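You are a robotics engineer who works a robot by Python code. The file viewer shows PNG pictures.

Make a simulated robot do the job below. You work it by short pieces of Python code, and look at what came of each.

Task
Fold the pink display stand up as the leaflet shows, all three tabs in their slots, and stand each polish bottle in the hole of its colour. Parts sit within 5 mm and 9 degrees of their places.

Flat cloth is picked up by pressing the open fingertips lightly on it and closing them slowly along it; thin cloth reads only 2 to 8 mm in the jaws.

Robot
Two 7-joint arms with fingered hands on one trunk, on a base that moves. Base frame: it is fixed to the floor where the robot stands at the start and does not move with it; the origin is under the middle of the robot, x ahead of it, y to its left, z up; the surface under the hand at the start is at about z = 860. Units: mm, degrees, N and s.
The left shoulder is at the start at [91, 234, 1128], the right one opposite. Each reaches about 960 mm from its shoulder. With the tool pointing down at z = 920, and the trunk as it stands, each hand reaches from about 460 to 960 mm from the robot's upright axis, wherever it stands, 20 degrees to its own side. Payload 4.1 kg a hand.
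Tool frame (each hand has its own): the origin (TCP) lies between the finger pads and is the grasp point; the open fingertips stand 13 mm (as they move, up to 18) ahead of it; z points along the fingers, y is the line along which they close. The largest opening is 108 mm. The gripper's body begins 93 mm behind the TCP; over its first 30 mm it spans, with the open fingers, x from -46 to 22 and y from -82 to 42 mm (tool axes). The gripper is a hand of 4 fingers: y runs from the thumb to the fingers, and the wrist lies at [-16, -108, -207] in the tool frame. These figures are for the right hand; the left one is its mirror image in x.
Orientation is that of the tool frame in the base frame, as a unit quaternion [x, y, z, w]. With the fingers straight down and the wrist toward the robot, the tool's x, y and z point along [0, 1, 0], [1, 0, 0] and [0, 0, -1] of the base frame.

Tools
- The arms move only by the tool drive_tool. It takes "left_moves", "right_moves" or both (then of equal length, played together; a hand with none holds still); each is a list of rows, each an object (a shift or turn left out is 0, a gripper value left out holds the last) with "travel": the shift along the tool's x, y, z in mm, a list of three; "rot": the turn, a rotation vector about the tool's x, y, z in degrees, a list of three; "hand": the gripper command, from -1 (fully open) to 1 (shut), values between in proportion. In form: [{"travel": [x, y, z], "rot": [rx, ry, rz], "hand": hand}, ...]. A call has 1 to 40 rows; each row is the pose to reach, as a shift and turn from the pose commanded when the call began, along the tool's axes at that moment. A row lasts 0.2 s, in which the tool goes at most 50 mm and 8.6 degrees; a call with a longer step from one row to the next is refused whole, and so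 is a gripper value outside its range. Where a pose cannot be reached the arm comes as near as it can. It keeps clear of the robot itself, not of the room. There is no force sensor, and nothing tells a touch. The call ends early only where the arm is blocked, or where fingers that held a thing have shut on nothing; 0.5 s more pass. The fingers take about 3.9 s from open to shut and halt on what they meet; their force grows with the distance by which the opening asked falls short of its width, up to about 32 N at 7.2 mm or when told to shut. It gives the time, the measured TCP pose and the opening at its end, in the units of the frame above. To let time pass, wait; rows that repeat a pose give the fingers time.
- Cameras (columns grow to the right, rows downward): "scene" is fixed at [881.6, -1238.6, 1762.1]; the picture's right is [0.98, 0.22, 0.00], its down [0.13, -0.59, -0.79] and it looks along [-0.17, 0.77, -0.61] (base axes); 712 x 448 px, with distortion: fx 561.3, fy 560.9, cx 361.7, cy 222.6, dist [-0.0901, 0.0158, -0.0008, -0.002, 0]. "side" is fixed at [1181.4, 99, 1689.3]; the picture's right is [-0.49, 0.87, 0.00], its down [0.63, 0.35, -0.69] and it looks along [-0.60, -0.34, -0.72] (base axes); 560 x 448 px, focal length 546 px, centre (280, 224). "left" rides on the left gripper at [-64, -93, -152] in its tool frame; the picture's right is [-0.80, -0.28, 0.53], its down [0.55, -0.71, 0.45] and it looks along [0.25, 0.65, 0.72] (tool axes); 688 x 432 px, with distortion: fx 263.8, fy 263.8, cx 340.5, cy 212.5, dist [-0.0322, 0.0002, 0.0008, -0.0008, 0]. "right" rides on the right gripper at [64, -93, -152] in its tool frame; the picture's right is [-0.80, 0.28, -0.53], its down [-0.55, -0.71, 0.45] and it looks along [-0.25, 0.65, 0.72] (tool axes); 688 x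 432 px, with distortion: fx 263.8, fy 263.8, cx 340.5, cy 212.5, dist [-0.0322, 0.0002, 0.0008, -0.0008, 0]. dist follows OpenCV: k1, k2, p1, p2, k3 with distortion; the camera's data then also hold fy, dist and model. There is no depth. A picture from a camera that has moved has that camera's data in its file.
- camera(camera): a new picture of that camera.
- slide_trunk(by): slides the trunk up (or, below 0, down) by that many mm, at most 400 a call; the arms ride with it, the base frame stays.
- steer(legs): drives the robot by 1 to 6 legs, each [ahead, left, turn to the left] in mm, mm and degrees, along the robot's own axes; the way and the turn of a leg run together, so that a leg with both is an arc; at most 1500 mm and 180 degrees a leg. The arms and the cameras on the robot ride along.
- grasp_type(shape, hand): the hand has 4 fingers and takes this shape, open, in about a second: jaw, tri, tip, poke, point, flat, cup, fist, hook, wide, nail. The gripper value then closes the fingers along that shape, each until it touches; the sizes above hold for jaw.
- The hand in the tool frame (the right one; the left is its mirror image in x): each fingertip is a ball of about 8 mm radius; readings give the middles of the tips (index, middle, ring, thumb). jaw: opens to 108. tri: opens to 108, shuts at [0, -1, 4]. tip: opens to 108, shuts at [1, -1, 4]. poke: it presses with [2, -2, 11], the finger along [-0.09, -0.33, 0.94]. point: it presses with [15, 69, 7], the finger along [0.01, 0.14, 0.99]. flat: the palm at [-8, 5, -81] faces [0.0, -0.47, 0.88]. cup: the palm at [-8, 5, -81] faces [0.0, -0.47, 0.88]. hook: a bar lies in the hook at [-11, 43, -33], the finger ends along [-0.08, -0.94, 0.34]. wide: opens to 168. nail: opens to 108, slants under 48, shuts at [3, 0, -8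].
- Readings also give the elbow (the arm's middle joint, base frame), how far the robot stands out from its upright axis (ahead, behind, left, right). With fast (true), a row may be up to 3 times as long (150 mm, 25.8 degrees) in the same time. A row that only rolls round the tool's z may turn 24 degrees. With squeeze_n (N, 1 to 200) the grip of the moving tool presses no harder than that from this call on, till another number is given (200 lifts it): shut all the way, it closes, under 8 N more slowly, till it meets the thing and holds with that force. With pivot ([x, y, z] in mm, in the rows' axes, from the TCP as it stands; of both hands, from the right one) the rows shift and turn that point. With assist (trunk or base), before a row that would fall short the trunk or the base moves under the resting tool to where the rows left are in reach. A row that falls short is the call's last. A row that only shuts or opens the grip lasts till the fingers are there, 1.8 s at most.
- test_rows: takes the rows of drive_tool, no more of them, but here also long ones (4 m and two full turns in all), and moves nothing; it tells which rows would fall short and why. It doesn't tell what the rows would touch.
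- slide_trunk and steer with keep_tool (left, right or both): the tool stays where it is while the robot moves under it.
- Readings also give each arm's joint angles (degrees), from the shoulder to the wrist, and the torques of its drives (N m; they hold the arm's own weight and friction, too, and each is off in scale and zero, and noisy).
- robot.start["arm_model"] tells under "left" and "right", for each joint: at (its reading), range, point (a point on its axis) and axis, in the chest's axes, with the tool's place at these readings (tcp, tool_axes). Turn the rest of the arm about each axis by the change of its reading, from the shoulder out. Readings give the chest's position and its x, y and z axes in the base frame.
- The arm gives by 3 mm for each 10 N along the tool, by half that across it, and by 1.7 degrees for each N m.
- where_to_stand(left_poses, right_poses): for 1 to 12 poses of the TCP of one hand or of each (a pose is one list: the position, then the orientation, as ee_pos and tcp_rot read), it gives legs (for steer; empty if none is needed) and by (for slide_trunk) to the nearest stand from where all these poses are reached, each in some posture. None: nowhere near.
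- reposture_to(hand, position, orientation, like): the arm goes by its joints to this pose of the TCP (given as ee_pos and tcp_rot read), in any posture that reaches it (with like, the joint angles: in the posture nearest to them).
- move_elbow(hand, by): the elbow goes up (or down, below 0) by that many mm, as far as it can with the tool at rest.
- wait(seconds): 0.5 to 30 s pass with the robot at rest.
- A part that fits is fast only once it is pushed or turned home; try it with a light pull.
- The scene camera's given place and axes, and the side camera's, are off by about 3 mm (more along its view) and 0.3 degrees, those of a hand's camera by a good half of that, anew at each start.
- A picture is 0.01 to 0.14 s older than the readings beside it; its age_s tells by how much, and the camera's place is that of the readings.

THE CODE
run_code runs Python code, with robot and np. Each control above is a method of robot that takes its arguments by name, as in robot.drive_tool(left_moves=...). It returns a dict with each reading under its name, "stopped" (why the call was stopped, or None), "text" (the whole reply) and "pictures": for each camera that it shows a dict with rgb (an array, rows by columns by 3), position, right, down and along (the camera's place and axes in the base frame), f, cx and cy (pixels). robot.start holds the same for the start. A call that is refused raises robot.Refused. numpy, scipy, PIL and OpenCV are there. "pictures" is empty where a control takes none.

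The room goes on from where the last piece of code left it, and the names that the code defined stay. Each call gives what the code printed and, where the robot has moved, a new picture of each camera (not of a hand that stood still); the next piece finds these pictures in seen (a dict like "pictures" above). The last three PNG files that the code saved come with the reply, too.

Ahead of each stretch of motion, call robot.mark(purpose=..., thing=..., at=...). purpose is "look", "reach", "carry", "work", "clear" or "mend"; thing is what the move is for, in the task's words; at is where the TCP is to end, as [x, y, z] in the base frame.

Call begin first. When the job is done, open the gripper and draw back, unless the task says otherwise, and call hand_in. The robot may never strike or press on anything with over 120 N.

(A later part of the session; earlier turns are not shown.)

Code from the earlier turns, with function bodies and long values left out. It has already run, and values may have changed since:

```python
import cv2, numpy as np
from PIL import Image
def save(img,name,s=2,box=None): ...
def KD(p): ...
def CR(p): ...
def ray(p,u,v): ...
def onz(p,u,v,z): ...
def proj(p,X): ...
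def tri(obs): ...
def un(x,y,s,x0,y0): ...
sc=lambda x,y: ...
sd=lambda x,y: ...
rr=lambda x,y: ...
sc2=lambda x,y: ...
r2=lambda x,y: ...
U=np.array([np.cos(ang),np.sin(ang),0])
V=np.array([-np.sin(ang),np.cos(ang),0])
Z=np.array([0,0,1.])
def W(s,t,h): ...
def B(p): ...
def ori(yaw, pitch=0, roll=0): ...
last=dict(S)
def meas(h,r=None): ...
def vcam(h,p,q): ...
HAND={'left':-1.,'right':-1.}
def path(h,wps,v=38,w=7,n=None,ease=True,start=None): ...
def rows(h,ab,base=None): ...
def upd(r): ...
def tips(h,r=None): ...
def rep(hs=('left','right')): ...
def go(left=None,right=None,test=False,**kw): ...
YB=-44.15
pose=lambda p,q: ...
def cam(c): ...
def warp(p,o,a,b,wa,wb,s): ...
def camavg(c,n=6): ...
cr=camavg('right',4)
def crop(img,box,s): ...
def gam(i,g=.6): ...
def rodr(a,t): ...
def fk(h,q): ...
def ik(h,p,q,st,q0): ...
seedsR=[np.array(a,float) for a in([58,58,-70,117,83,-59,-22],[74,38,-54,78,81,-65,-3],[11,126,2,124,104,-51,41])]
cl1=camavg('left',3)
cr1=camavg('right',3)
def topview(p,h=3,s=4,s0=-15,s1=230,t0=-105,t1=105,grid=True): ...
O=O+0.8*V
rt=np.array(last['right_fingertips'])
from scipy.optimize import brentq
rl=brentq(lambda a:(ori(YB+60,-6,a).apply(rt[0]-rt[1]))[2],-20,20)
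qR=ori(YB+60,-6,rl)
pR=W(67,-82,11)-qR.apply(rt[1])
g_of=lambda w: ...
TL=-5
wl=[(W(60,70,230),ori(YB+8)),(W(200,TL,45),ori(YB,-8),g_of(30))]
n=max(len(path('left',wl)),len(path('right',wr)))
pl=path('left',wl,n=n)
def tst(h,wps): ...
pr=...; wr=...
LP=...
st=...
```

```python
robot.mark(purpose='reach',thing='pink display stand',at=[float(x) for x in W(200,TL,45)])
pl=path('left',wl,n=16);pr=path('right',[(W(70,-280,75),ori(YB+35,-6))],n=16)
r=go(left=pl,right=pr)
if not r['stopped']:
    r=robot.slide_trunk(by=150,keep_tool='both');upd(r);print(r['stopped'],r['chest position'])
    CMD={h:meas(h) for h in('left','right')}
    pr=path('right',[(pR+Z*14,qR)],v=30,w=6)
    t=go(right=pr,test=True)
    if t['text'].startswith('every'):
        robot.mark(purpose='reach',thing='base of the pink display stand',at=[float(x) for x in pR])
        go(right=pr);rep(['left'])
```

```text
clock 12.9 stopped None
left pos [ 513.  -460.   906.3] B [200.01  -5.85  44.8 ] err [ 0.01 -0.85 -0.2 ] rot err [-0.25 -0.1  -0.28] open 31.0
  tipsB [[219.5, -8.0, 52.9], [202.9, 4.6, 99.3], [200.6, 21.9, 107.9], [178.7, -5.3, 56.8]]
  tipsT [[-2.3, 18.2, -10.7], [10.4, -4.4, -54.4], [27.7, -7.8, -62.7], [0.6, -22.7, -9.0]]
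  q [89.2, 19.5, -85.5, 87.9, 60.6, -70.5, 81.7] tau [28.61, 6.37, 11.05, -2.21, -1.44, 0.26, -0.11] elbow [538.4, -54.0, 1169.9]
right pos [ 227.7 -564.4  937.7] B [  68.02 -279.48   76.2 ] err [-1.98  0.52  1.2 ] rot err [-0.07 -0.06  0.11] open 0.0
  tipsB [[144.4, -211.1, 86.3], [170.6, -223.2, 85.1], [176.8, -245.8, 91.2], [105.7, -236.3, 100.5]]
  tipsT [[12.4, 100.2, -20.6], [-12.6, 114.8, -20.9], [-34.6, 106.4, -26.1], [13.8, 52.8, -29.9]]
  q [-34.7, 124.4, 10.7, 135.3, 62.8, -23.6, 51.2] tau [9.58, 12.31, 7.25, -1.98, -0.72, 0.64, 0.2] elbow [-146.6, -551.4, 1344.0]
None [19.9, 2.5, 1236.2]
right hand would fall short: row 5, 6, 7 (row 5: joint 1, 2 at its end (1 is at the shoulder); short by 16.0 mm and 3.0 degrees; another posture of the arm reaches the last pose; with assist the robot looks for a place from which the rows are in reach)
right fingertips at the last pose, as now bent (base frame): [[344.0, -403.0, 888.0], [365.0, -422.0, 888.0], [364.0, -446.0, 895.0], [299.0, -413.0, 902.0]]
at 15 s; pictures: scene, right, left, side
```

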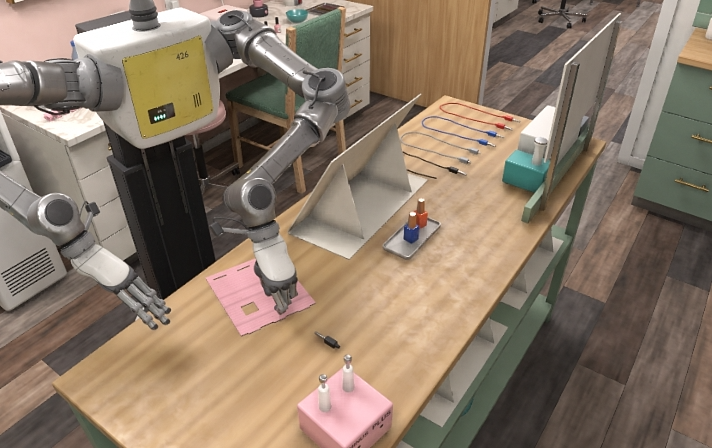

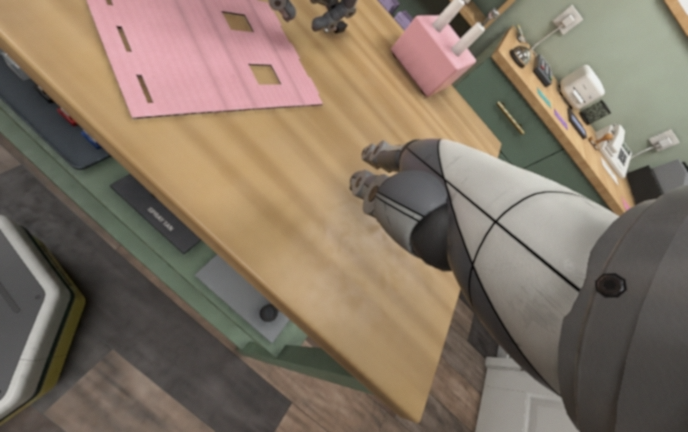

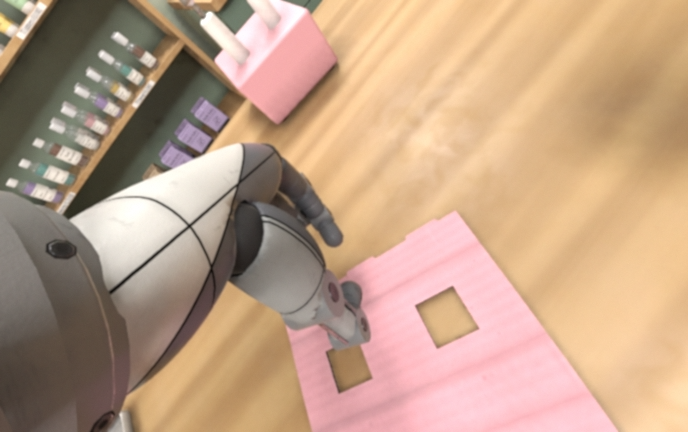

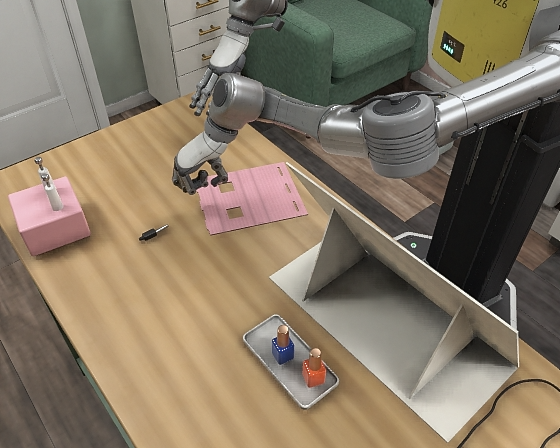

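```python
rep();print(last['trunk travel left (down, up)'])
cl2=camavg('left',4);cr2=camavg('right',4);cs2=camavg('side',3)
def mark(p,box,s,pts,g=.7,r=None):
    im=gam(crop(p['rgb'],box,s),g).copy()
    for X_ in pts:
        u,v=proj(p,X_)[0];c=(int((u-box[0]+.5)*s),int((v-box[1]+.5)*s))
        if abs(c[0])<5000 and abs(c[1])<5000: cv2.drawMarker(im,c,(255,0,0),cv2.MARKER_CROSS,12,1)
    return im
tl=tips('left')
Image.fromarray(mark(cl2,(290,200,390,370),7,tl)).save('a.png')
Image.fromarray(mark(cr2,(255,0,375,50),12,tl)).save('b.png')
Image.fromarray(mark(cs2,(165,145,240,205),14,tl)).save('c.png')
st=(19.9,2.5,-31.7,126)
for s0 in seedsR+[np.array(last['right_joint angles'])]: a=ik('right',pR,qR,st,s0);print(a[0],a[1:3],a[3][3])
```

```text
clock 14.9 stopped None
left pos [ 513.4 -461.9  907.4] B [201.62  -6.93  45.9 ] err [0. 0. 0.] rot err [0. 0. 0.] open 29.9
  tipsB [[224.3, -9.0, 50.9], [205.0, 2.7, 97.5], [201.3, 20.5, 107.4], [179.3, -7.6, 58.1]]
  tipsT [[-2.1, 21.8, -8.0], [9.6, -3.6, -51.6], [27.4, -8.5, -60.9], [-0.6, -23.8, -9.1]]
  q [83.7, 16.2, -90.9, 83.6, 54.5, -65.0, 83.9] tau [27.82, 6.2, 10.83, -1.74, -1.37, 0.09, -0.14] elbow [527.6, -61.7, 1201.6]
right pos [ 227.3 -563.8  936.7] B [  67.32 -279.33   75.2 ] err [0. 0. 0.] rot err [0. 0. 0.] open 0.0
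  tipsB [[143.7, -210.9, 85.0], [169.9, -223.0, 83.9], [176.1, -245.5, 90.0], [105.0, -236.1, 99.3]]
  tipsT [[12.4, 100.2, -20.6], [-12.6, 114.8, -20.9], [-34.6, 106.4, -26.1], [13.8, 52.8, -29.9]]
  q [-65.6, 127.4, 24.9, 127.2, 27.1, -17.1, 78.3] tau [11.66, 3.4, 5.74, 0.11, -0.42, 0.31, 0.19] elbow [-114.0, -574.8, 1387.4]
[-745.0, 195.0]
[  61.29   83.   -106.65  137.56   19.43  -33.42   54.4 ] (np.float64(0.05153763190117461), np.float64(6.442555965661654)) [ -81.02 -622.36 1256.15]
[  61.29   83.   -106.65  137.56   19.43  -33.42   54.4 ] (np.float64(0.051537662033171484), np.float64(6.442539327924749)) [ -81.02 -622.36 1256.15]
[ 22.22  75.83 -55.44 140.05  39.7  -51.65  27.1 ] (np.float64(0.06292950836240163), np.float64(3.9548462011718186)) [-144.15 -595.92 1142.53]
[-66.   147.    18.59 121.23 -54.04 -10.31 148.98] (np.float64(41.26443712775893), np.float64(1.4210854715202004e-14)) [  10.03 -562.79 1407.6 ]
at 15 s; pictures: a.png, b.png, c.png
```

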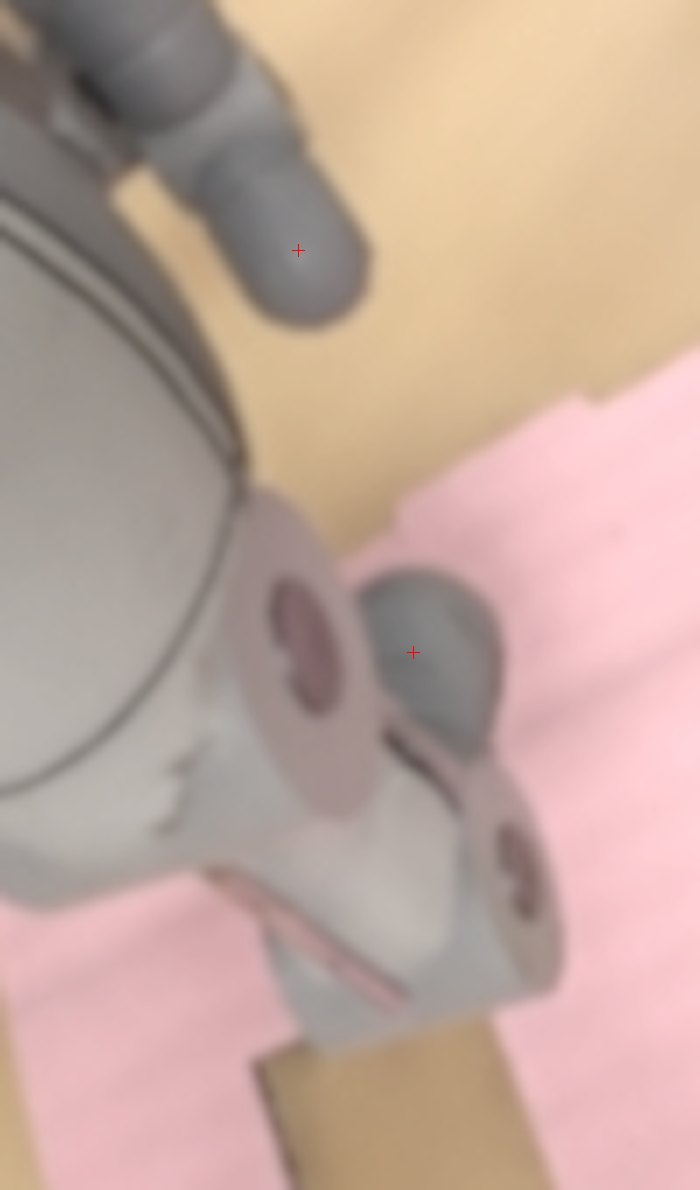

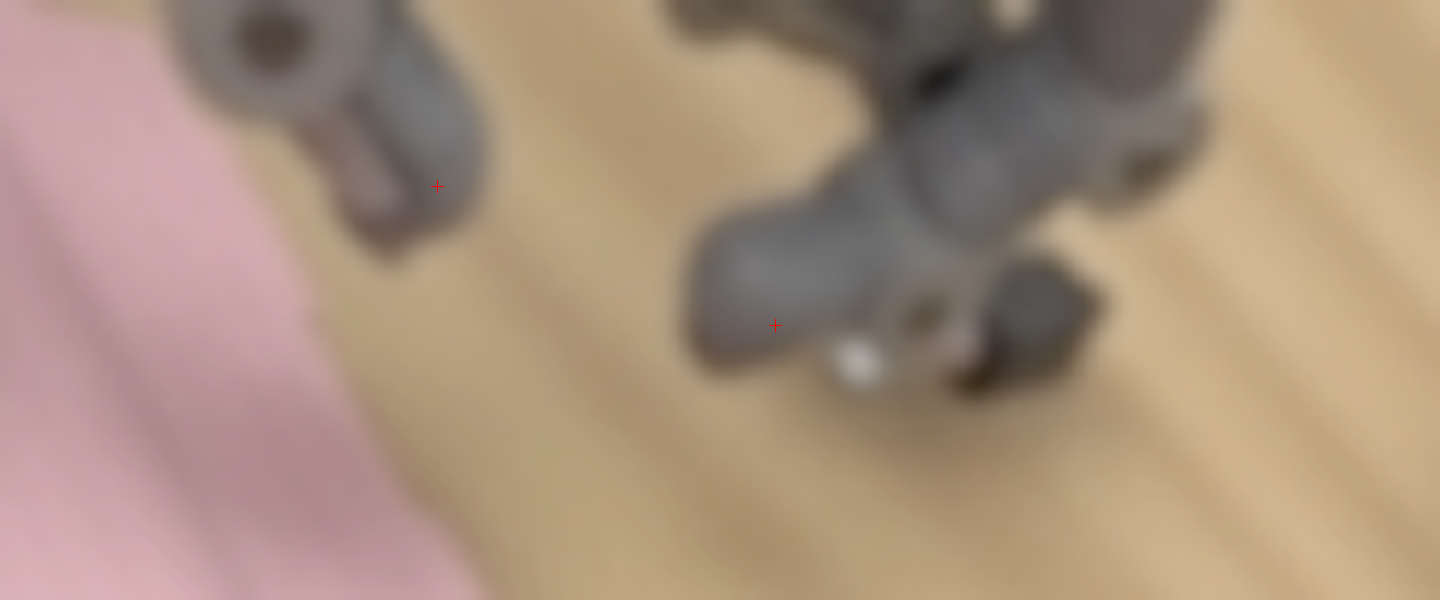

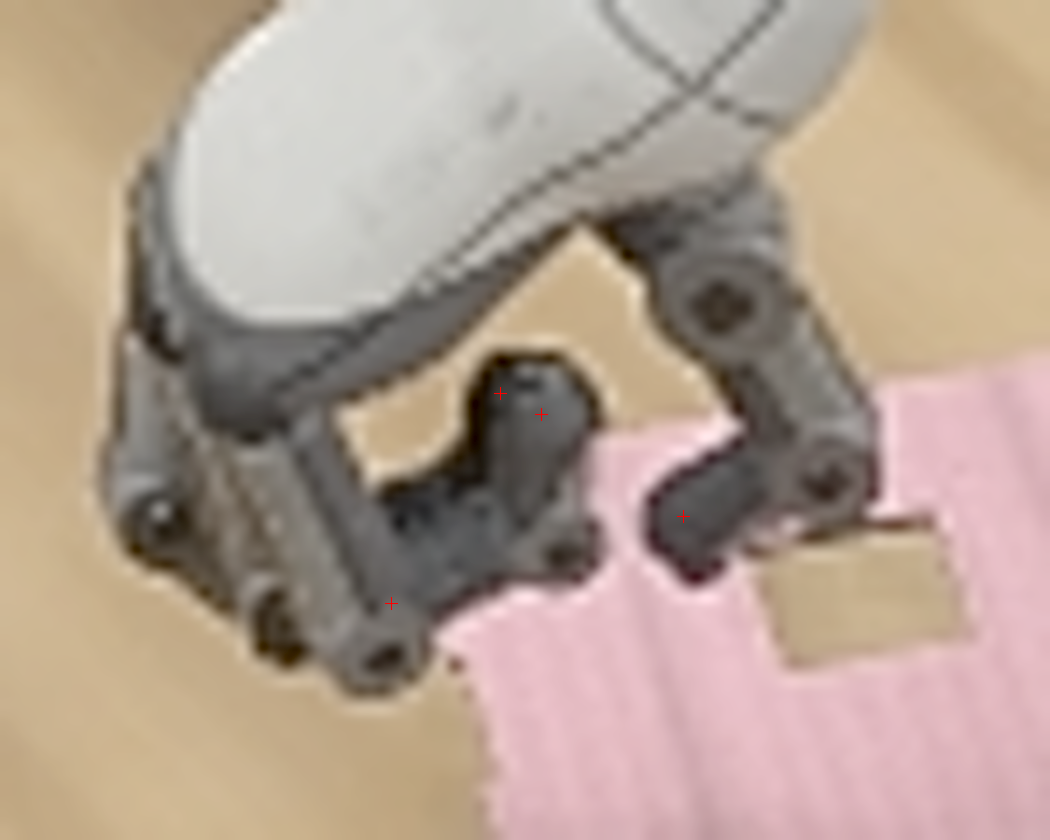

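```python
robot.mark(purpose='reach',thing='base of the pink display stand',at=[float(x) for x in pR])
r=robot.move_elbow(hand='right',by=-170);upd(r);print(r['stopped'],r['chest position'])
CMD['right']=meas('right');rep(['right'])
pr=path('right',[(pR+Z*14,qR)],v=30,w=6)
t=go(right=pr,test=True)
if t['text'].startswith('every'):
    go(right=pr);rep(['left']);print(last['chest position'])
def prof(p,t,s0,s1,h0,h1,sc=8,pts=(),g=.7,step=10):
    im=gam(warp(p,W(s0,t,h1),U,-Z,s1-s0,h1-h0,sc),g).copy()
    f=lambda a,b:(int(round((a-s0)*sc)),int(round((h1-b)*sc)))
    for a in range(int(np.ceil(s0/step))*step,int(s1),step):
        for b in range(int(np.ceil(h0/step))*step,int(h1),step): cv2.circle(im,f(a,b),1,(0,0,255),-1)
        cv2.putText(im,str(a),(f(a,0)[0]-10,12),0,.35,(0,0,160),1)
    for b in range(int(np.ceil(h0/step))*step,int(h1),step): cv2.putText(im,str(b),(2,f(0,b)[1]+4),0,.35,(0,0,160),1)
    for q in pts: cv2.circle(im,f(q[0],q[2]),int(8*sc),(255,0,0),1)
    return im
tb=B(tl)[[0,3]]
Image.fromarray(np.vstack([prof(cr2,-9,150,260,30,90,9,tb),prof(cs2,-8,150,260,30,90,9,tb)])).save('a.png')
```

```text
None [20.0, 2.6, 1236.2]
clock 15.3 stopped None
right pos [ 227.4 -563.8  936.9] B [  67.39 -279.26   75.4 ] err [0. 0. 0.] rot err [0. 0. 0.] open 0.0
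  tipsB [[143.8, -210.8, 85.2], [170.0, -223.0, 84.1], [176.2, -245.5, 90.2], [105.1, -236.0, 99.5]]
  tipsT [[12.4, 100.2, -20.6], [-12.6, 114.8, -20.9], [-34.6, 106.4, -26.1], [13.8, 52.8, -29.9]]
  q [-65.6, 127.4, 25.0, 127.2, 27.1, -17.1, 78.3] tau [11.42, 3.65, 6.37, -0.53, -0.42, 0.17, 0.2] elbow [-114.0, -574.8, 1387.4]
right hand would fall short: row 5, 6, 7 (row 5: joint 1, 2 at its end (1 is at the shoulder); short by 16.0 mm and 3.0 degrees; another posture of the arm reaches the last pose; with assist the robot looks for a place from which the rows are in reach)
right fingertips at the last pose, as now bent (base frame): [[344.0, -403.0, 888.0], [365.0, -422.0, 888.0], [363.0, -446.0, 895.0], [299.0, -414.0, 902.0]]
at 15 s; pictures: scene, side, a.png
```

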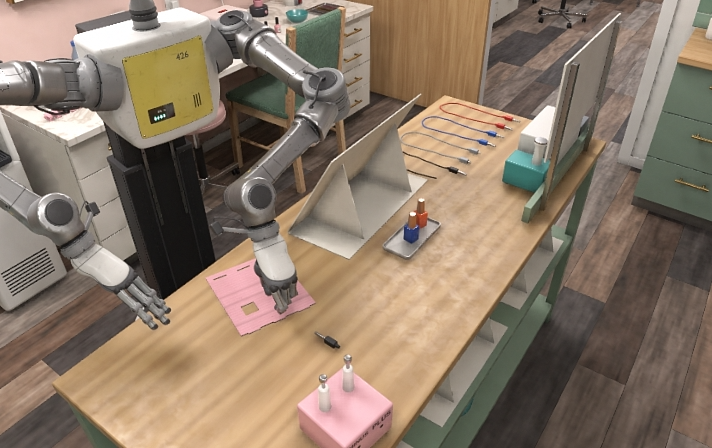

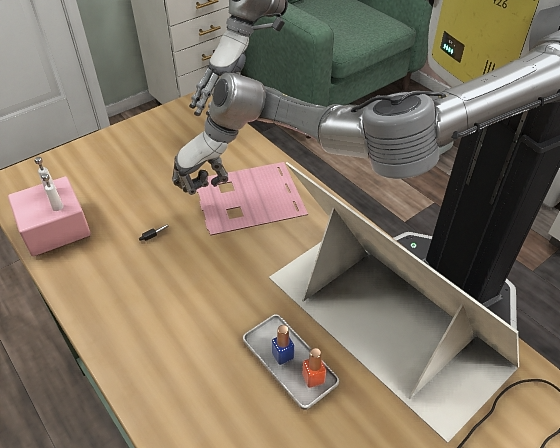

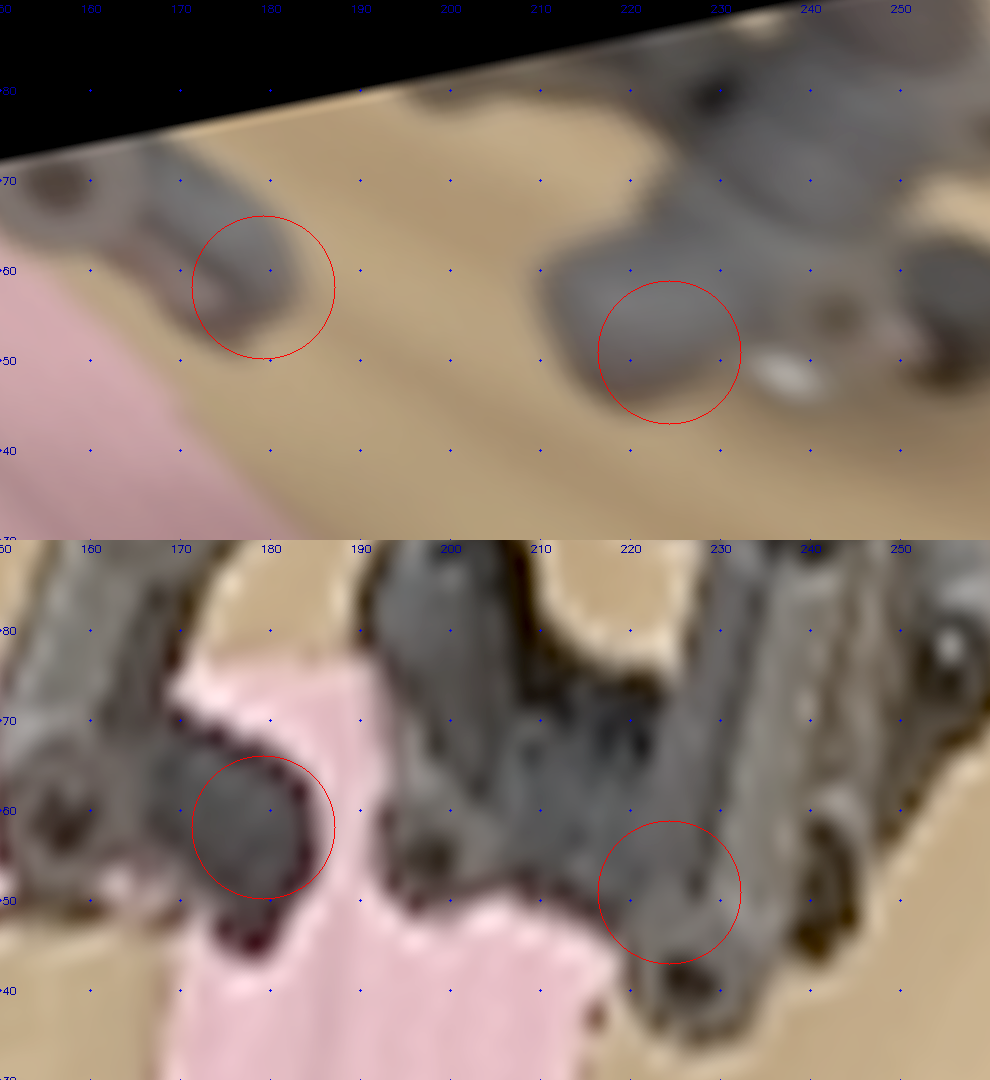

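```python
def fkw(h,q):
    Cx=np.array(last['chest axes']).T;c=np.array(last['chest position']);p,Rm,pp=fk(h,q);return Cx@p+c,Cx@Rm,pp@Cx.T+c
q0=np.array(last['right_joint angles'])
for tgt in[(W(20,-215,65),ori(YB+52,-6,-2)),(pR+Z*50,qR)]:
  for s0 in seedsR+[np.array([10,95,-45,136,50,-35,45.])]:
    a=ik('right',*tgt,st,s0);print(a[0],a[1:3],a[3][3])
    o=[]
    for f in np.linspace(0,1,7):
        p,Rm,pp=fkw('right',q0+(a[0]-q0)*f);o.append(B(p+Rm@rt[1]).round().tolist())
    print('   ',o)
```

```text
[  9.54  73.77 -26.02 142.46  54.65 -64.46  22.  ] (np.float64(0.08712524571157161), np.float64(1.544710622678025)) [-180.27 -578.15 1125.02]
    [[168.0, -223.0, 87.0], [185.0, -291.0, 122.0], [184.0, -333.0, 133.0], [172.0, -338.0, 121.0], [157.0, -301.0, 99.0], [136.0, -227.0, 79.0], [100.0, -130.0, 72.0]]
[ 12.89  78.52 -32.06 142.54  53.64 -59.27  25.27] (np.float64(0.0919956851771782), np.float64(1.4595654500848525)) [-178.34 -587.66 1156.03]
    [[168.0, -223.0, 87.0], [183.0, -287.0, 119.0], [181.0, -325.0, 130.0], [171.0, -328.0, 120.0], [156.0, -293.0, 99.0], [135.0, -222.0, 80.0], [100.0, -130.0, 72.0]]
[  8.81  72.4  -24.53 142.43  54.85 -65.92  21.12] (np.float64(0.08645754490742136), np.float64(1.5670711129256745)) [-180.3  -575.14 1116.33]
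    [[168.0, -223.0, 87.0], [186.0, -293.0, 122.0], [184.0, -335.0, 134.0], [173.0, -341.0, 122.0], [157.0, -304.0, 98.0], [136.0, -229.0, 78.0], [100.0, -130.0, 72.0]]
[ 10.48  75.31 -27.81 142.48  54.38 -62.8   23.02] (np.float64(0.0894692478170381), np.float64(1.5185382671006096)) [-179.95 -581.39 1134.91]
    [[168.0, -223.0, 87.0], [185.0, -290.0, 121.0], [183.0, -330.0, 132.0], [172.0, -335.0, 121.0], [157.0, -299.0, 99.0], [135.0, -226.0, 79.0], [100.0, -130.0, 72.0]]
[  72.97   87.28 -112.42  142.68   26.89  -33.54   52.19] (np.float64(0.0845201250001594), np.float64(1.322847609129525)) [ -88.19 -617.77 1301.  ]
    [[168.0, -223.0, 87.0], [173.0, -297.0, 113.0], [164.0, -324.0, 113.0], [152.0, -297.0, 95.0], [135.0, -227.0, 75.0], [106.0, -142.0, 64.0], [66.0, -81.0, 59.0]]
[  72.97   87.28 -112.42  142.68   26.89  -33.54   52.19] (np.float64(0.08452019757301145), np.float64(1.322846247483369)) [ -88.19 -617.77 1301.  ]
    [[168.0, -223.0, 87.0], [173.0, -297.0, 113.0], [164.0, -324.0, 113.0], [152.0, -297.0, 95.0], [135.0, -227.0, 75.0], [106.0, -142.0, 64.0], [66.0, -81.0, 59.0]]
[  5.54  44.71 -13.12 144.    51.21 -91.43   3.23] (np.float64(0.5036791856061282), np.float64(2.842170943040401e-14)) [-130.42 -493.45  964.75]
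    [[168.0, -223.0, 87.0], [191.0, -321.0, 131.0], [182.0, -382.0, 136.0], [161.0, -386.0, 107.0], [139.0, -328.0, 67.0], [112.0, -217.0, 46.0], [66.0, -81.0, 59.0]]
[  5.54  44.71 -13.12 144.    51.21 -91.43   3.23] (np.float64(0.5036853408002521), np.float64(2.842170943040401e-14)) [-130.42 -493.45  964.75]
    [[168.0, -223.0, 87.0], [191.0, -321.0, 131.0], [182.0, -382.0, 136.0], [161.0, -386.0, 107.0], [139.0, -328.0, 67.0], [112.0, -217.0, 46.0], [66.0, -81.0, 59.0]]
at 15 s; pictures: none, as the robot has not moved
```

```python
r=robot.reposture_to(hand='right',position=[float(x) for x in pR+Z*45],orientation=[float(x) for x in qR.as_quat()],like=[60,85,-98,141,29,-36,48]);upd(r);print(r['stopped'],r['chest position'])
CMD['right']=(pR+Z*45,qR);rep(['right'])
pr=path('right',[(pR+Z*7,qR)],v=14,w=6)
t=go(right=pr,test=True)
if t['text'].startswith('every') and not r['stopped']:
    go(right=pr);rep(['left']);print(last['chest position'])
```

```text
None [20.0, 3.1, 1238.9]
clock 19.6 stopped None
right pos [ 248.5 -442.   908.6] B [  -2.31 -177.17   47.1 ] err [-1.1  -0.12  0.48] rot err [ 0.18  0.16 -0.14] open 0.0
  tipsB [[36.9, -82.0, 57.4], [65.8, -82.0, 56.1], [80.8, -99.5, 63.1], [12.2, -121.4, 70.5]]
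  tipsT [[12.4, 100.3, -21.8], [-12.6, 114.8, -20.9], [-34.6, 106.4, -26.1], [13.8, 52.8, -29.9]]
  q [58.5, 87.6, -95.4, 143.8, 32.3, -38.4, 45.3] tau [12.5, 12.17, 6.7, 3.49, -0.94, 0.67, 0.17] elbow [-105.9, -615.0, 1271.4]
every row is in reach
right fingertips at the last pose, as now bent (base frame): [[344.0, -402.0, 881.0], [365.0, -421.0, 880.0], [363.0, -445.0, 887.0], [299.0, -413.0, 894.0]]
clock 21.1 stopped None
right pos [ 248.5 -443.2  870.2] B [  -1.47 -178.03    8.7 ] err [-0.26 -0.99  0.08] rot err [0.18 0.17 0.02] open 0.0
  tipsB [[38.0, -83.0, 19.0], [66.9, -83.0, 17.7], [81.8, -100.6, 24.8], [13.2, -122.3, 32.1]]
  tipsT [[12.4, 100.3, -21.8], [-12.6, 114.8, -20.9], [-34.6, 106.4, -26.1], [13.8, 52.8, -29.9]]
  q [52.7, 84.0, -94.8, 139.7, 25.8, -37.3, 47.3] tau [11.9, 12.51, 6.49, 3.97, -0.97, 0.68, 0.23] elbow [-98.3, -618.9, 1242.4]
clock 21.1 stopped None
left pos [ 513.1 -460.8  907.2] B [200.64  -6.35  45.7 ] err [-0.98  0.58 -0.2 ] rot err [-0.   -0.01 -0.11] open 29.9
  tipsB [[223.3, -8.3, 50.7], [204.0, 3.3, 97.3], [200.3, 21.1, 107.2], [178.3, -7.1, 57.9]]
  tipsT [[-2.1, 21.8, -8.0], [9.6, -3.6, -51.6], [27.4, -8.5, -60.9], [-0.6, -23.8, -9.1]]
  q [83.6, 16.2, -91.0, 83.6, 54.4, -64.9, 84.0] tau [27.59, 5.1, 10.6, -1.55, -1.5, 0.11, -0.05] elbow [527.3, -60.7, 1204.7]
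[19.9, 3.1, 1238.9]
at 21 s; pictures: scene, right, side
```

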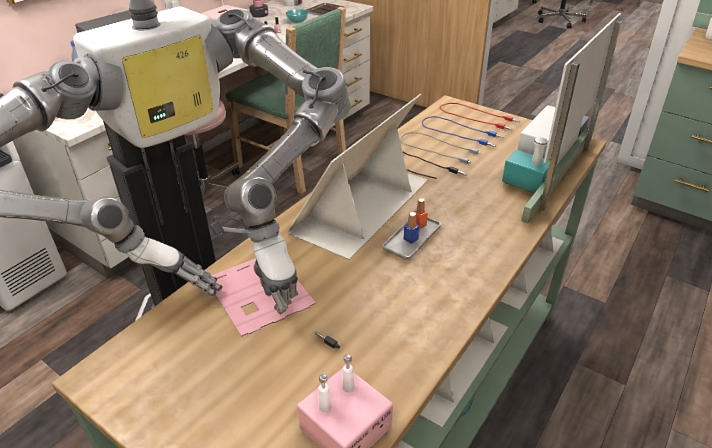

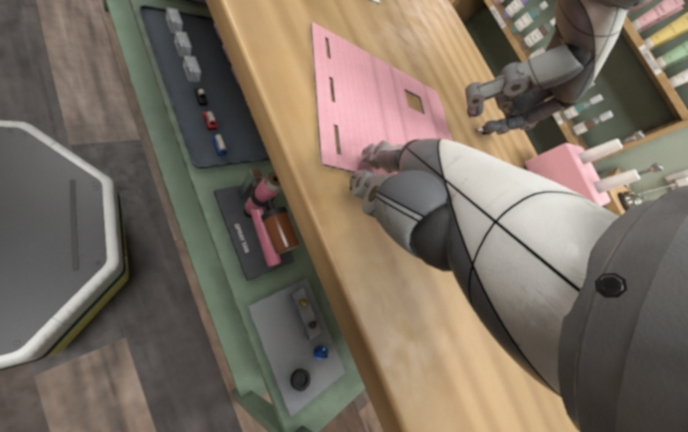

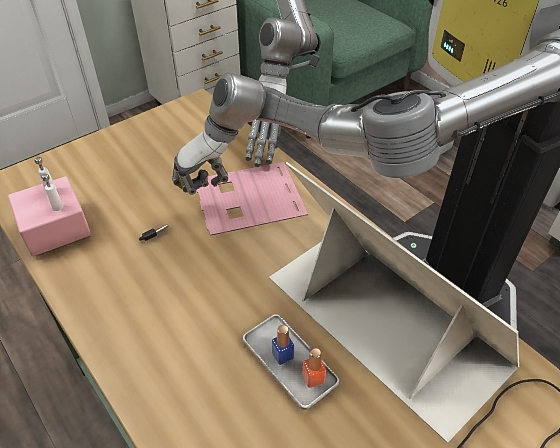

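```python
def tau(h,n=8):
    o=[]
    for i in range(n):
        r=robot.camera(camera='side')
        if h+'_joint torques' in r:o.append(r[h+'_joint torques'])
        else: return np.array(last[h+'_joint torques'])
    return np.mean(o,0)
def jac(h,pt):
    q=np.array(last[h+'_joint angles']);J=[]
    p0,R_,_=fkw(h,q)
    for i in range(7):
        d=q.copy();d[i]+=.01;p1,R1,_=fkw(h,d);J.append((p1+R1@pt-p0-R_@pt)/np.radians(.01)/1000)
    return np.array(J)
def force(h,t0,pt):
    w=1/np.array([.5,.5,.3,.3,.06,.06,.06]);J=jac(h,np.array(pt,float))
    F=np.linalg.lstsq(J*w[:,None],-(tau(h)-t0)*w,rcond=None)[0];return np.array([F@U,F@V,F@Z])
print(robot.camera(camera='side').keys())
tR0=tau('right')
def at_tip(h,i,stw,q,tp=None):
    tp=np.array(last[h+'_fingertips'][i]) if tp is None else np.array(tp)
    return W(*stw)-q.apply(tp)
qL=ori(YB,-12)
pL=at_tip('left',0,(230,-3,16),qL)
print(B(pL+qL.apply(last['left_fingertips'])))
robot.mark(purpose='reach',thing='base and tab edge of the pink display stand',at=[float(x) for x in pL])
r=go(left=path('left',[(pL,qL)],n=6),right=path('right',[(pR+V*1.5,qR),(pR+V*1.5-Z*4,qR)],n=6))
print(force('right',tR0,rt[:2].mean(0)))
cs3=camavg('side',3);cr3=camavg('right',3);cc3=camavg('scene',3)
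Image.fromarray(mark(cs3,(165,135,305,225),9,np.r_[tips('left'),tips('right')])).save('a.png')
Image.fromarray(mark(cr3,(330,90,560,210),6,np.r_[tips('left'),tips('right')])).save('b.png')
Image.fromarray(mark(cc3,(190,260,320,345),9,np.r_[tips('left'),tips('right')])).save('c.png')
```

```text
dict_keys(['stopped', 'text', 'taken', 'pictures'])
[[230.    -3.    16.  ]
 [214.22   8.7   63.93]
 [211.36  26.5   74.04]
 [185.63  -1.5   26.56]]
clock 22.7 stopped None
left pos [ 520.7 -460.1  874. ] B [205.61  -0.56  12.5 ] err [-1.41  0.34 -0.21] rot err [-0.06  0.07  0.04] open 29.9
  tipsB [[228.6, -2.7, 15.8], [212.8, 9.0, 63.7], [209.9, 26.8, 73.9], [184.2, -1.2, 26.3]]
  tipsT [[-2.1, 21.8, -8.0], [9.6, -3.6, -51.6], [27.4, -8.5, -60.9], [-0.6, -23.8, -9.1]]
  q [81.6, 13.5, -91.1, 76.5, 58.7, -62.9, 77.9] tau [27.46, 5.7, 10.35, -1.26, -1.48, 0.19, -0.18] elbow [515.2, -72.0, 1186.2]
right pos [ 248.9 -441.7  860.1] B [  -2.23 -176.68   -1.4 ] err [-1.02 -1.13  0.98] rot err [0.02 0.15 0.03] open 0.0
  tipsB [[37.2, -81.7, 9.2], [66.1, -81.2, 8.9], [81.0, -99.2, 15.0], [12.4, -121.0, 22.1]]
  tipsT [[12.4, 100.3, -21.8], [-12.4, 115.1, -21.9], [-34.6, 106.4, -26.1], [13.8, 52.8, -29.9]]
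  q [51.1, 82.8, -94.4, 138.6, 23.9, -37.3, 48.0] tau [12.45, 12.8, 6.08, 4.06, -0.84, 0.51, 0.23] elbow [-96.8, -617.8, 1235.2]
[ 0.59  1.13 -0.17]
at 23 s; pictures: scene, right, left, side, a.png, b.png, c.png
```

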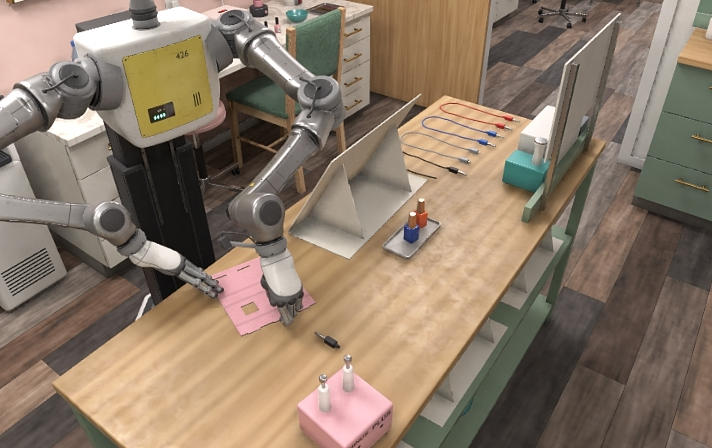

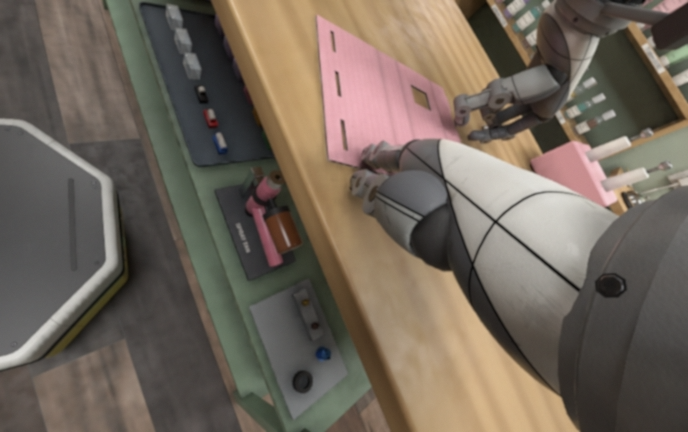

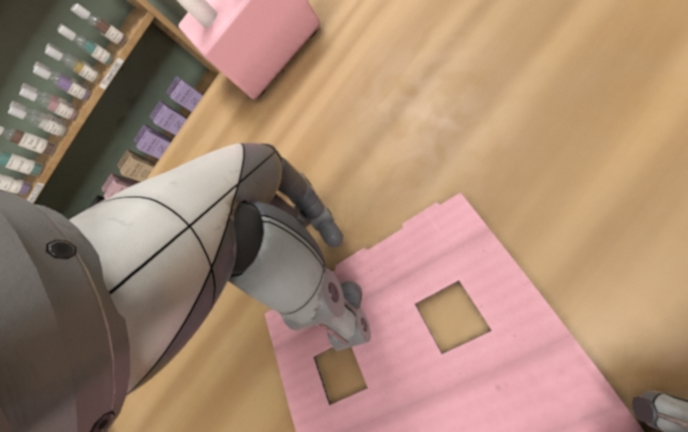

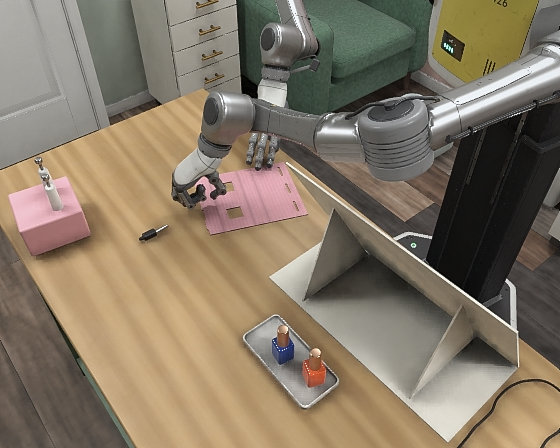

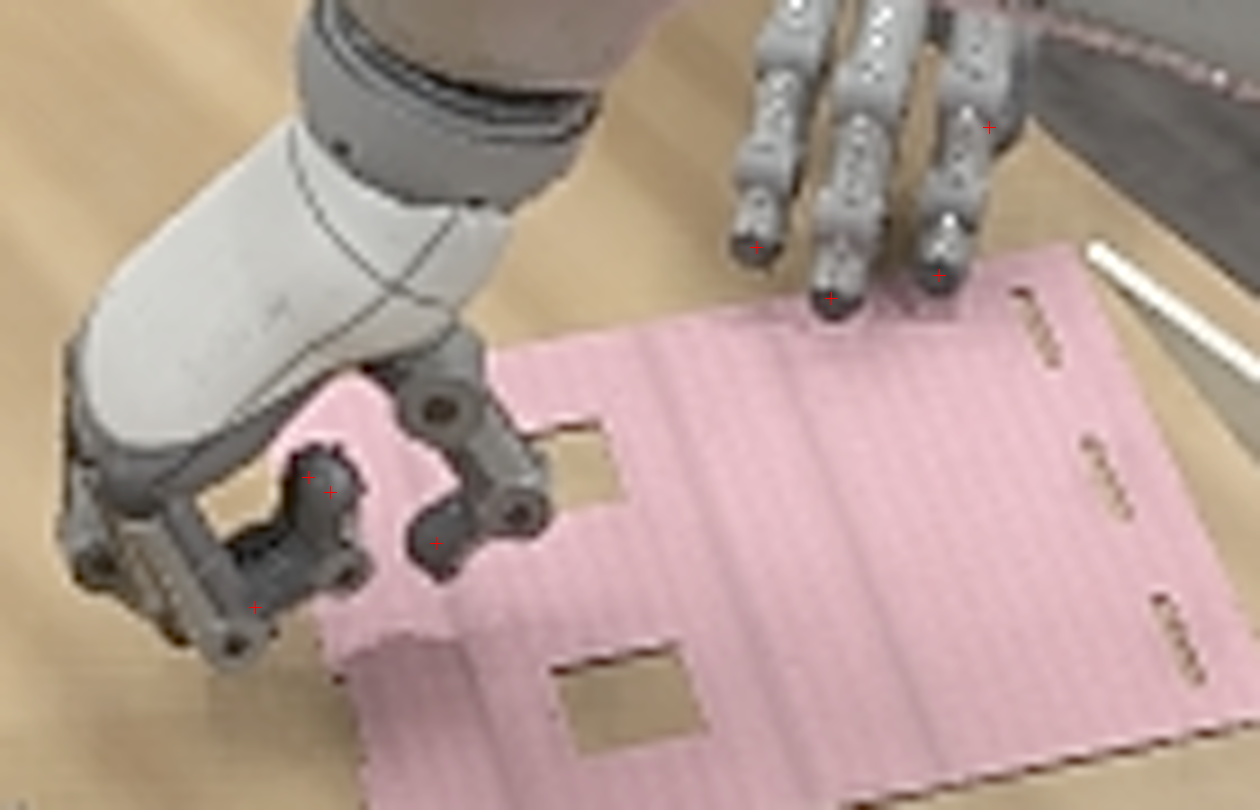

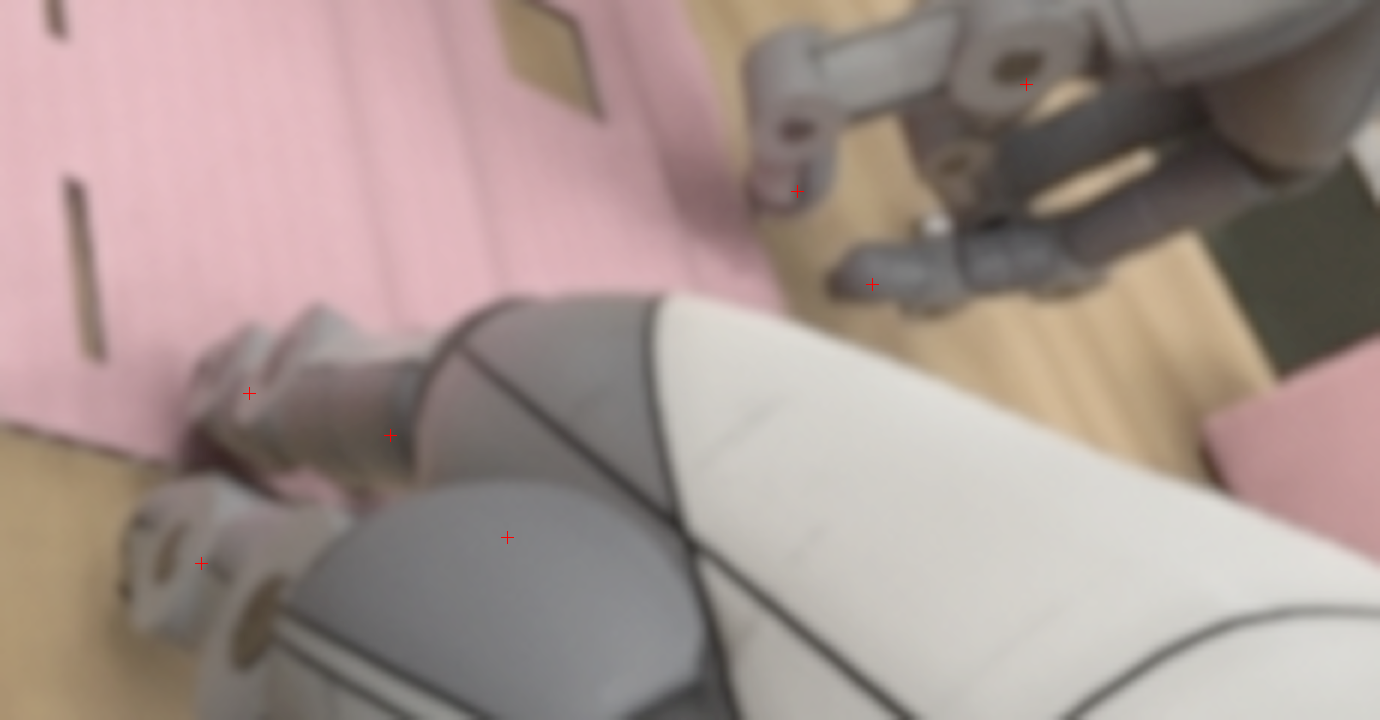

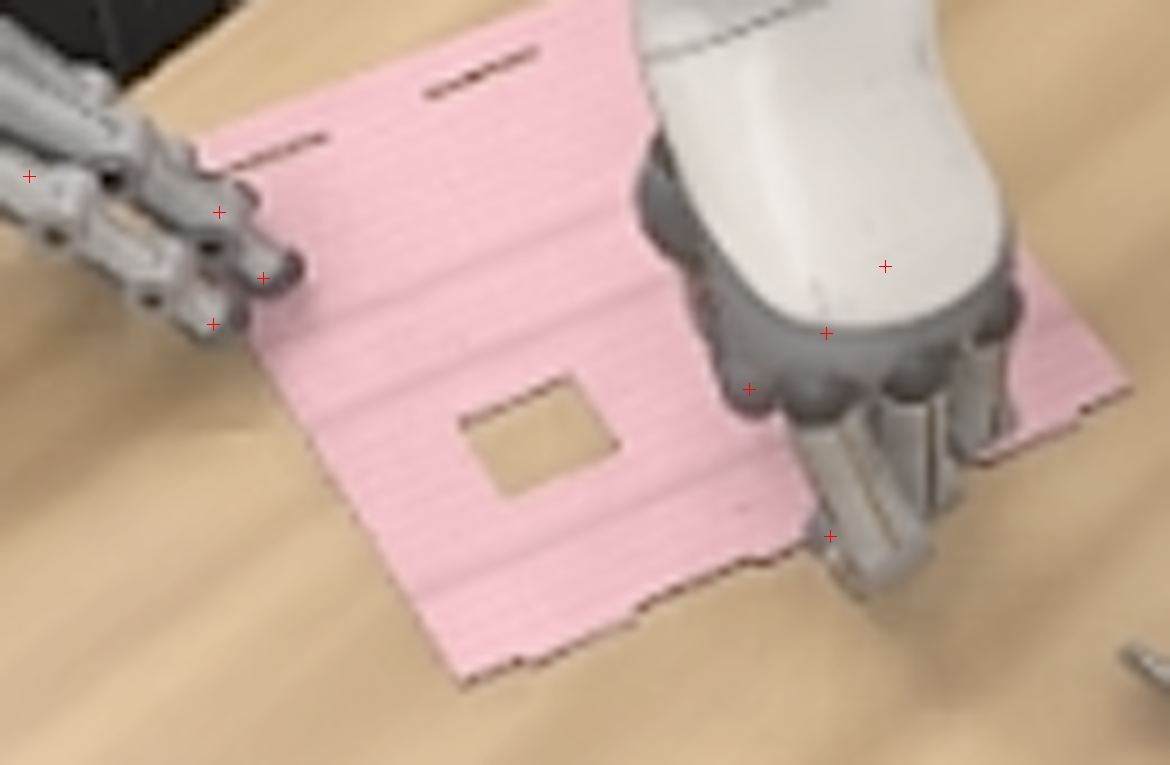

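```python
cl3=camavg('left',4)
def pinkness(im):
    im=im.astype(float);return (im[...,2]-im[...,1])/(im.sum(-1)+1)*3
def edge(p,h,s,t,d,half=4,rng=7):
    # position of the pink/wood edge near (s,t), searching along d ('s' or 't')
    a,b=(U,V) if d=='s' else (V,U)
    im=warp(p,W(s,t,h)-a*rng-b*half,a,b,2*rng,2*half,8);f=pinkness(im).mean(0)
    gd=np.abs(np.gradient(cv2.GaussianBlur(f[None],(0,0),3)[0]));gd=np.clip(gd-0.4*gd.max(),0,None)
    return (s if d=='s' else t)-rng+(gd*np.arange(len(gd))).sum()/gd.sum()/8
for h in(3,1):
  print('h',h)
  for nm,p in[('cl1',cl1),('cl2',cl2),('cl3',cl3),('cr',cr),('cr1',cr1),('cr2',cr2)]:
    print(nm,B(p['position']),np.array([edge(p,h,133,-42,'s'),edge(p,h,164,-42,'s'),edge(p,h,212,-82,'s'),edge(p,h,214,-60,'s'),edge(p,h,148,-27,'t'),edge(p,h,148,-58,'t'),edge(p,h,148,-90,'t'),edge(p,h,140,27,'t'),edge(p,h,140,58,'t')]))
print(edge(cl3,1,214,-5,'s'),edge(cl3,1,212,-30,'s'))
```

```text
h 3
cl1 [-110.59   79.8   449.2 ] [132.75 162.42 211.06 214.05 -26.88 -56.83 -89.9   26.67  56.79]
cl2 [130.8 -70.8 206.8] [134.05 163.98 211.81 214.83 -29.46 -59.5  -92.12  23.51  52.93]
cl3 [147.67 -63.91 179.5 ] [134.64 164.52 212.03 215.07 -28.62 -58.69 -91.03  24.11  53.46]
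cr [ 73.97   2.38 421.9 ] [132.03 161.92 210.77 213.81 -26.83 -56.8  -90.48  27.29  56.91]
cr1 [  16.25 -279.99  420.5 ] [133.21 162.74 212.15 215.27 -26.24 -56.   -90.05  28.13  57.31]
cr2 [ -30.37 -271.73  236.  ] [132.68 161.94 212.2  215.35 -26.56 -55.93 -90.25  29.2   57.94]
h 1
cl1 [-110.59   79.8   449.2 ] [133.84 163.63 212.48 215.48 -27.34 -57.42 -90.69  26.43  56.71]
cl2 [130.8 -70.8 206.8] [134.08 164.31 212.61 215.65 -29.05 -59.4  -92.33  24.43  54.13]
cl3 [147.67 -63.91 179.5 ] [134.49 164.7  212.77 215.83 -28.22 -58.63 -91.34  25.11  54.8 ]
cr [ 73.97   2.38 421.9 ] [132.3  162.35 211.44 214.47 -26.97 -57.1  -90.93  27.4   57.18]
cr1 [  16.25 -279.99  420.5 ] [133.73 163.44 213.04 216.2  -25.01 -54.95 -89.14  29.59  58.91]
cr2 [ -30.37 -271.73  236.  ] [134.08 163.52 214.17 217.35 -24.51 -54.16 -88.68  31.41  60.66]
216.29881542874185 213.07013945021902
at 23 s; pictures: none, as the robot has not moved
```

```python
O[2]=860
tL0=tau('left');lt0=np.array(last['left_fingertips'])
pL=at_tip('left',0,(228,-2,8),qL,lt0[0])
robot.mark(purpose='work',thing='hold the base, get the nail to the tab edge',at=[float(x) for x in pL])
r=go(left=path('left',[(pL,qL)],n=4),right=path('right',[(CMD['right'][0]-Z*6,qR)],n=4))
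print(force('right',tR0,rt[:2].mean(0)),force('left',tL0,lt0[0]))
cr3=camavg('right',4);cl3=camavg('left',3)
Image.fromarray(np.hstack([mark(cr3,(440,90,520,160),10,tips('left')),mark(cl3,(305,205,385,275),10,tips('left'))])).save('a.png')
```

```text
clock 24.0 stopped None
left pos [ 520.8 -457.7  865.1] B [204.01   1.23   5.1 ] err [-1.01  1.13  0.39] rot err [-0.16  0.02  0.04] open 30.2
  tipsB [[227.0, -0.9, 8.5], [211.1, 10.8, 56.3], [208.2, 28.6, 66.5], [182.6, 0.6, 18.9]]
  tipsT [[-2.1, 21.8, -8.0], [9.6, -3.6, -51.6], [27.4, -8.5, -60.9], [-0.6, -23.8, -9.1]]
  q [80.7, 13.3, -91.5, 76.1, 57.7, -62.3, 78.1] tau [27.05, 5.59, 8.85, -0.75, -0.96, -0.01, -0.11] elbow [514.5, -68.6, 1177.2]
right pos [ 248.8 -441.   856.1] B [  -2.79 -176.24   -3.9 ] err [-1.58 -0.7   2.98] rot err [-0.65  0.22 -0.03] open 0.0
  tipsB [[36.6, -78.3, 11.1], [64.1, -78.9, 10.1], [80.3, -98.9, 13.7], [11.8, -119.5, 19.6]]
  tipsT [[13.6, 102.7, -25.3], [-10.5, 115.9, -24.5], [-34.6, 106.4, -26.1], [14.4, 54.0, -29.4]]
  q [49.8, 82.6, -94.0, 137.8, 22.5, -36.3, 48.4] tau [11.29, 12.39, 5.25, 3.76, -0.59, 0.01, 0.22] elbow [-101.3, -617.1, 1229.6]
[0.5  1.92 1.74] [ 1.61 -0.4   1.83]
at 24 s; pictures: scene, right, left, side, a.png
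```

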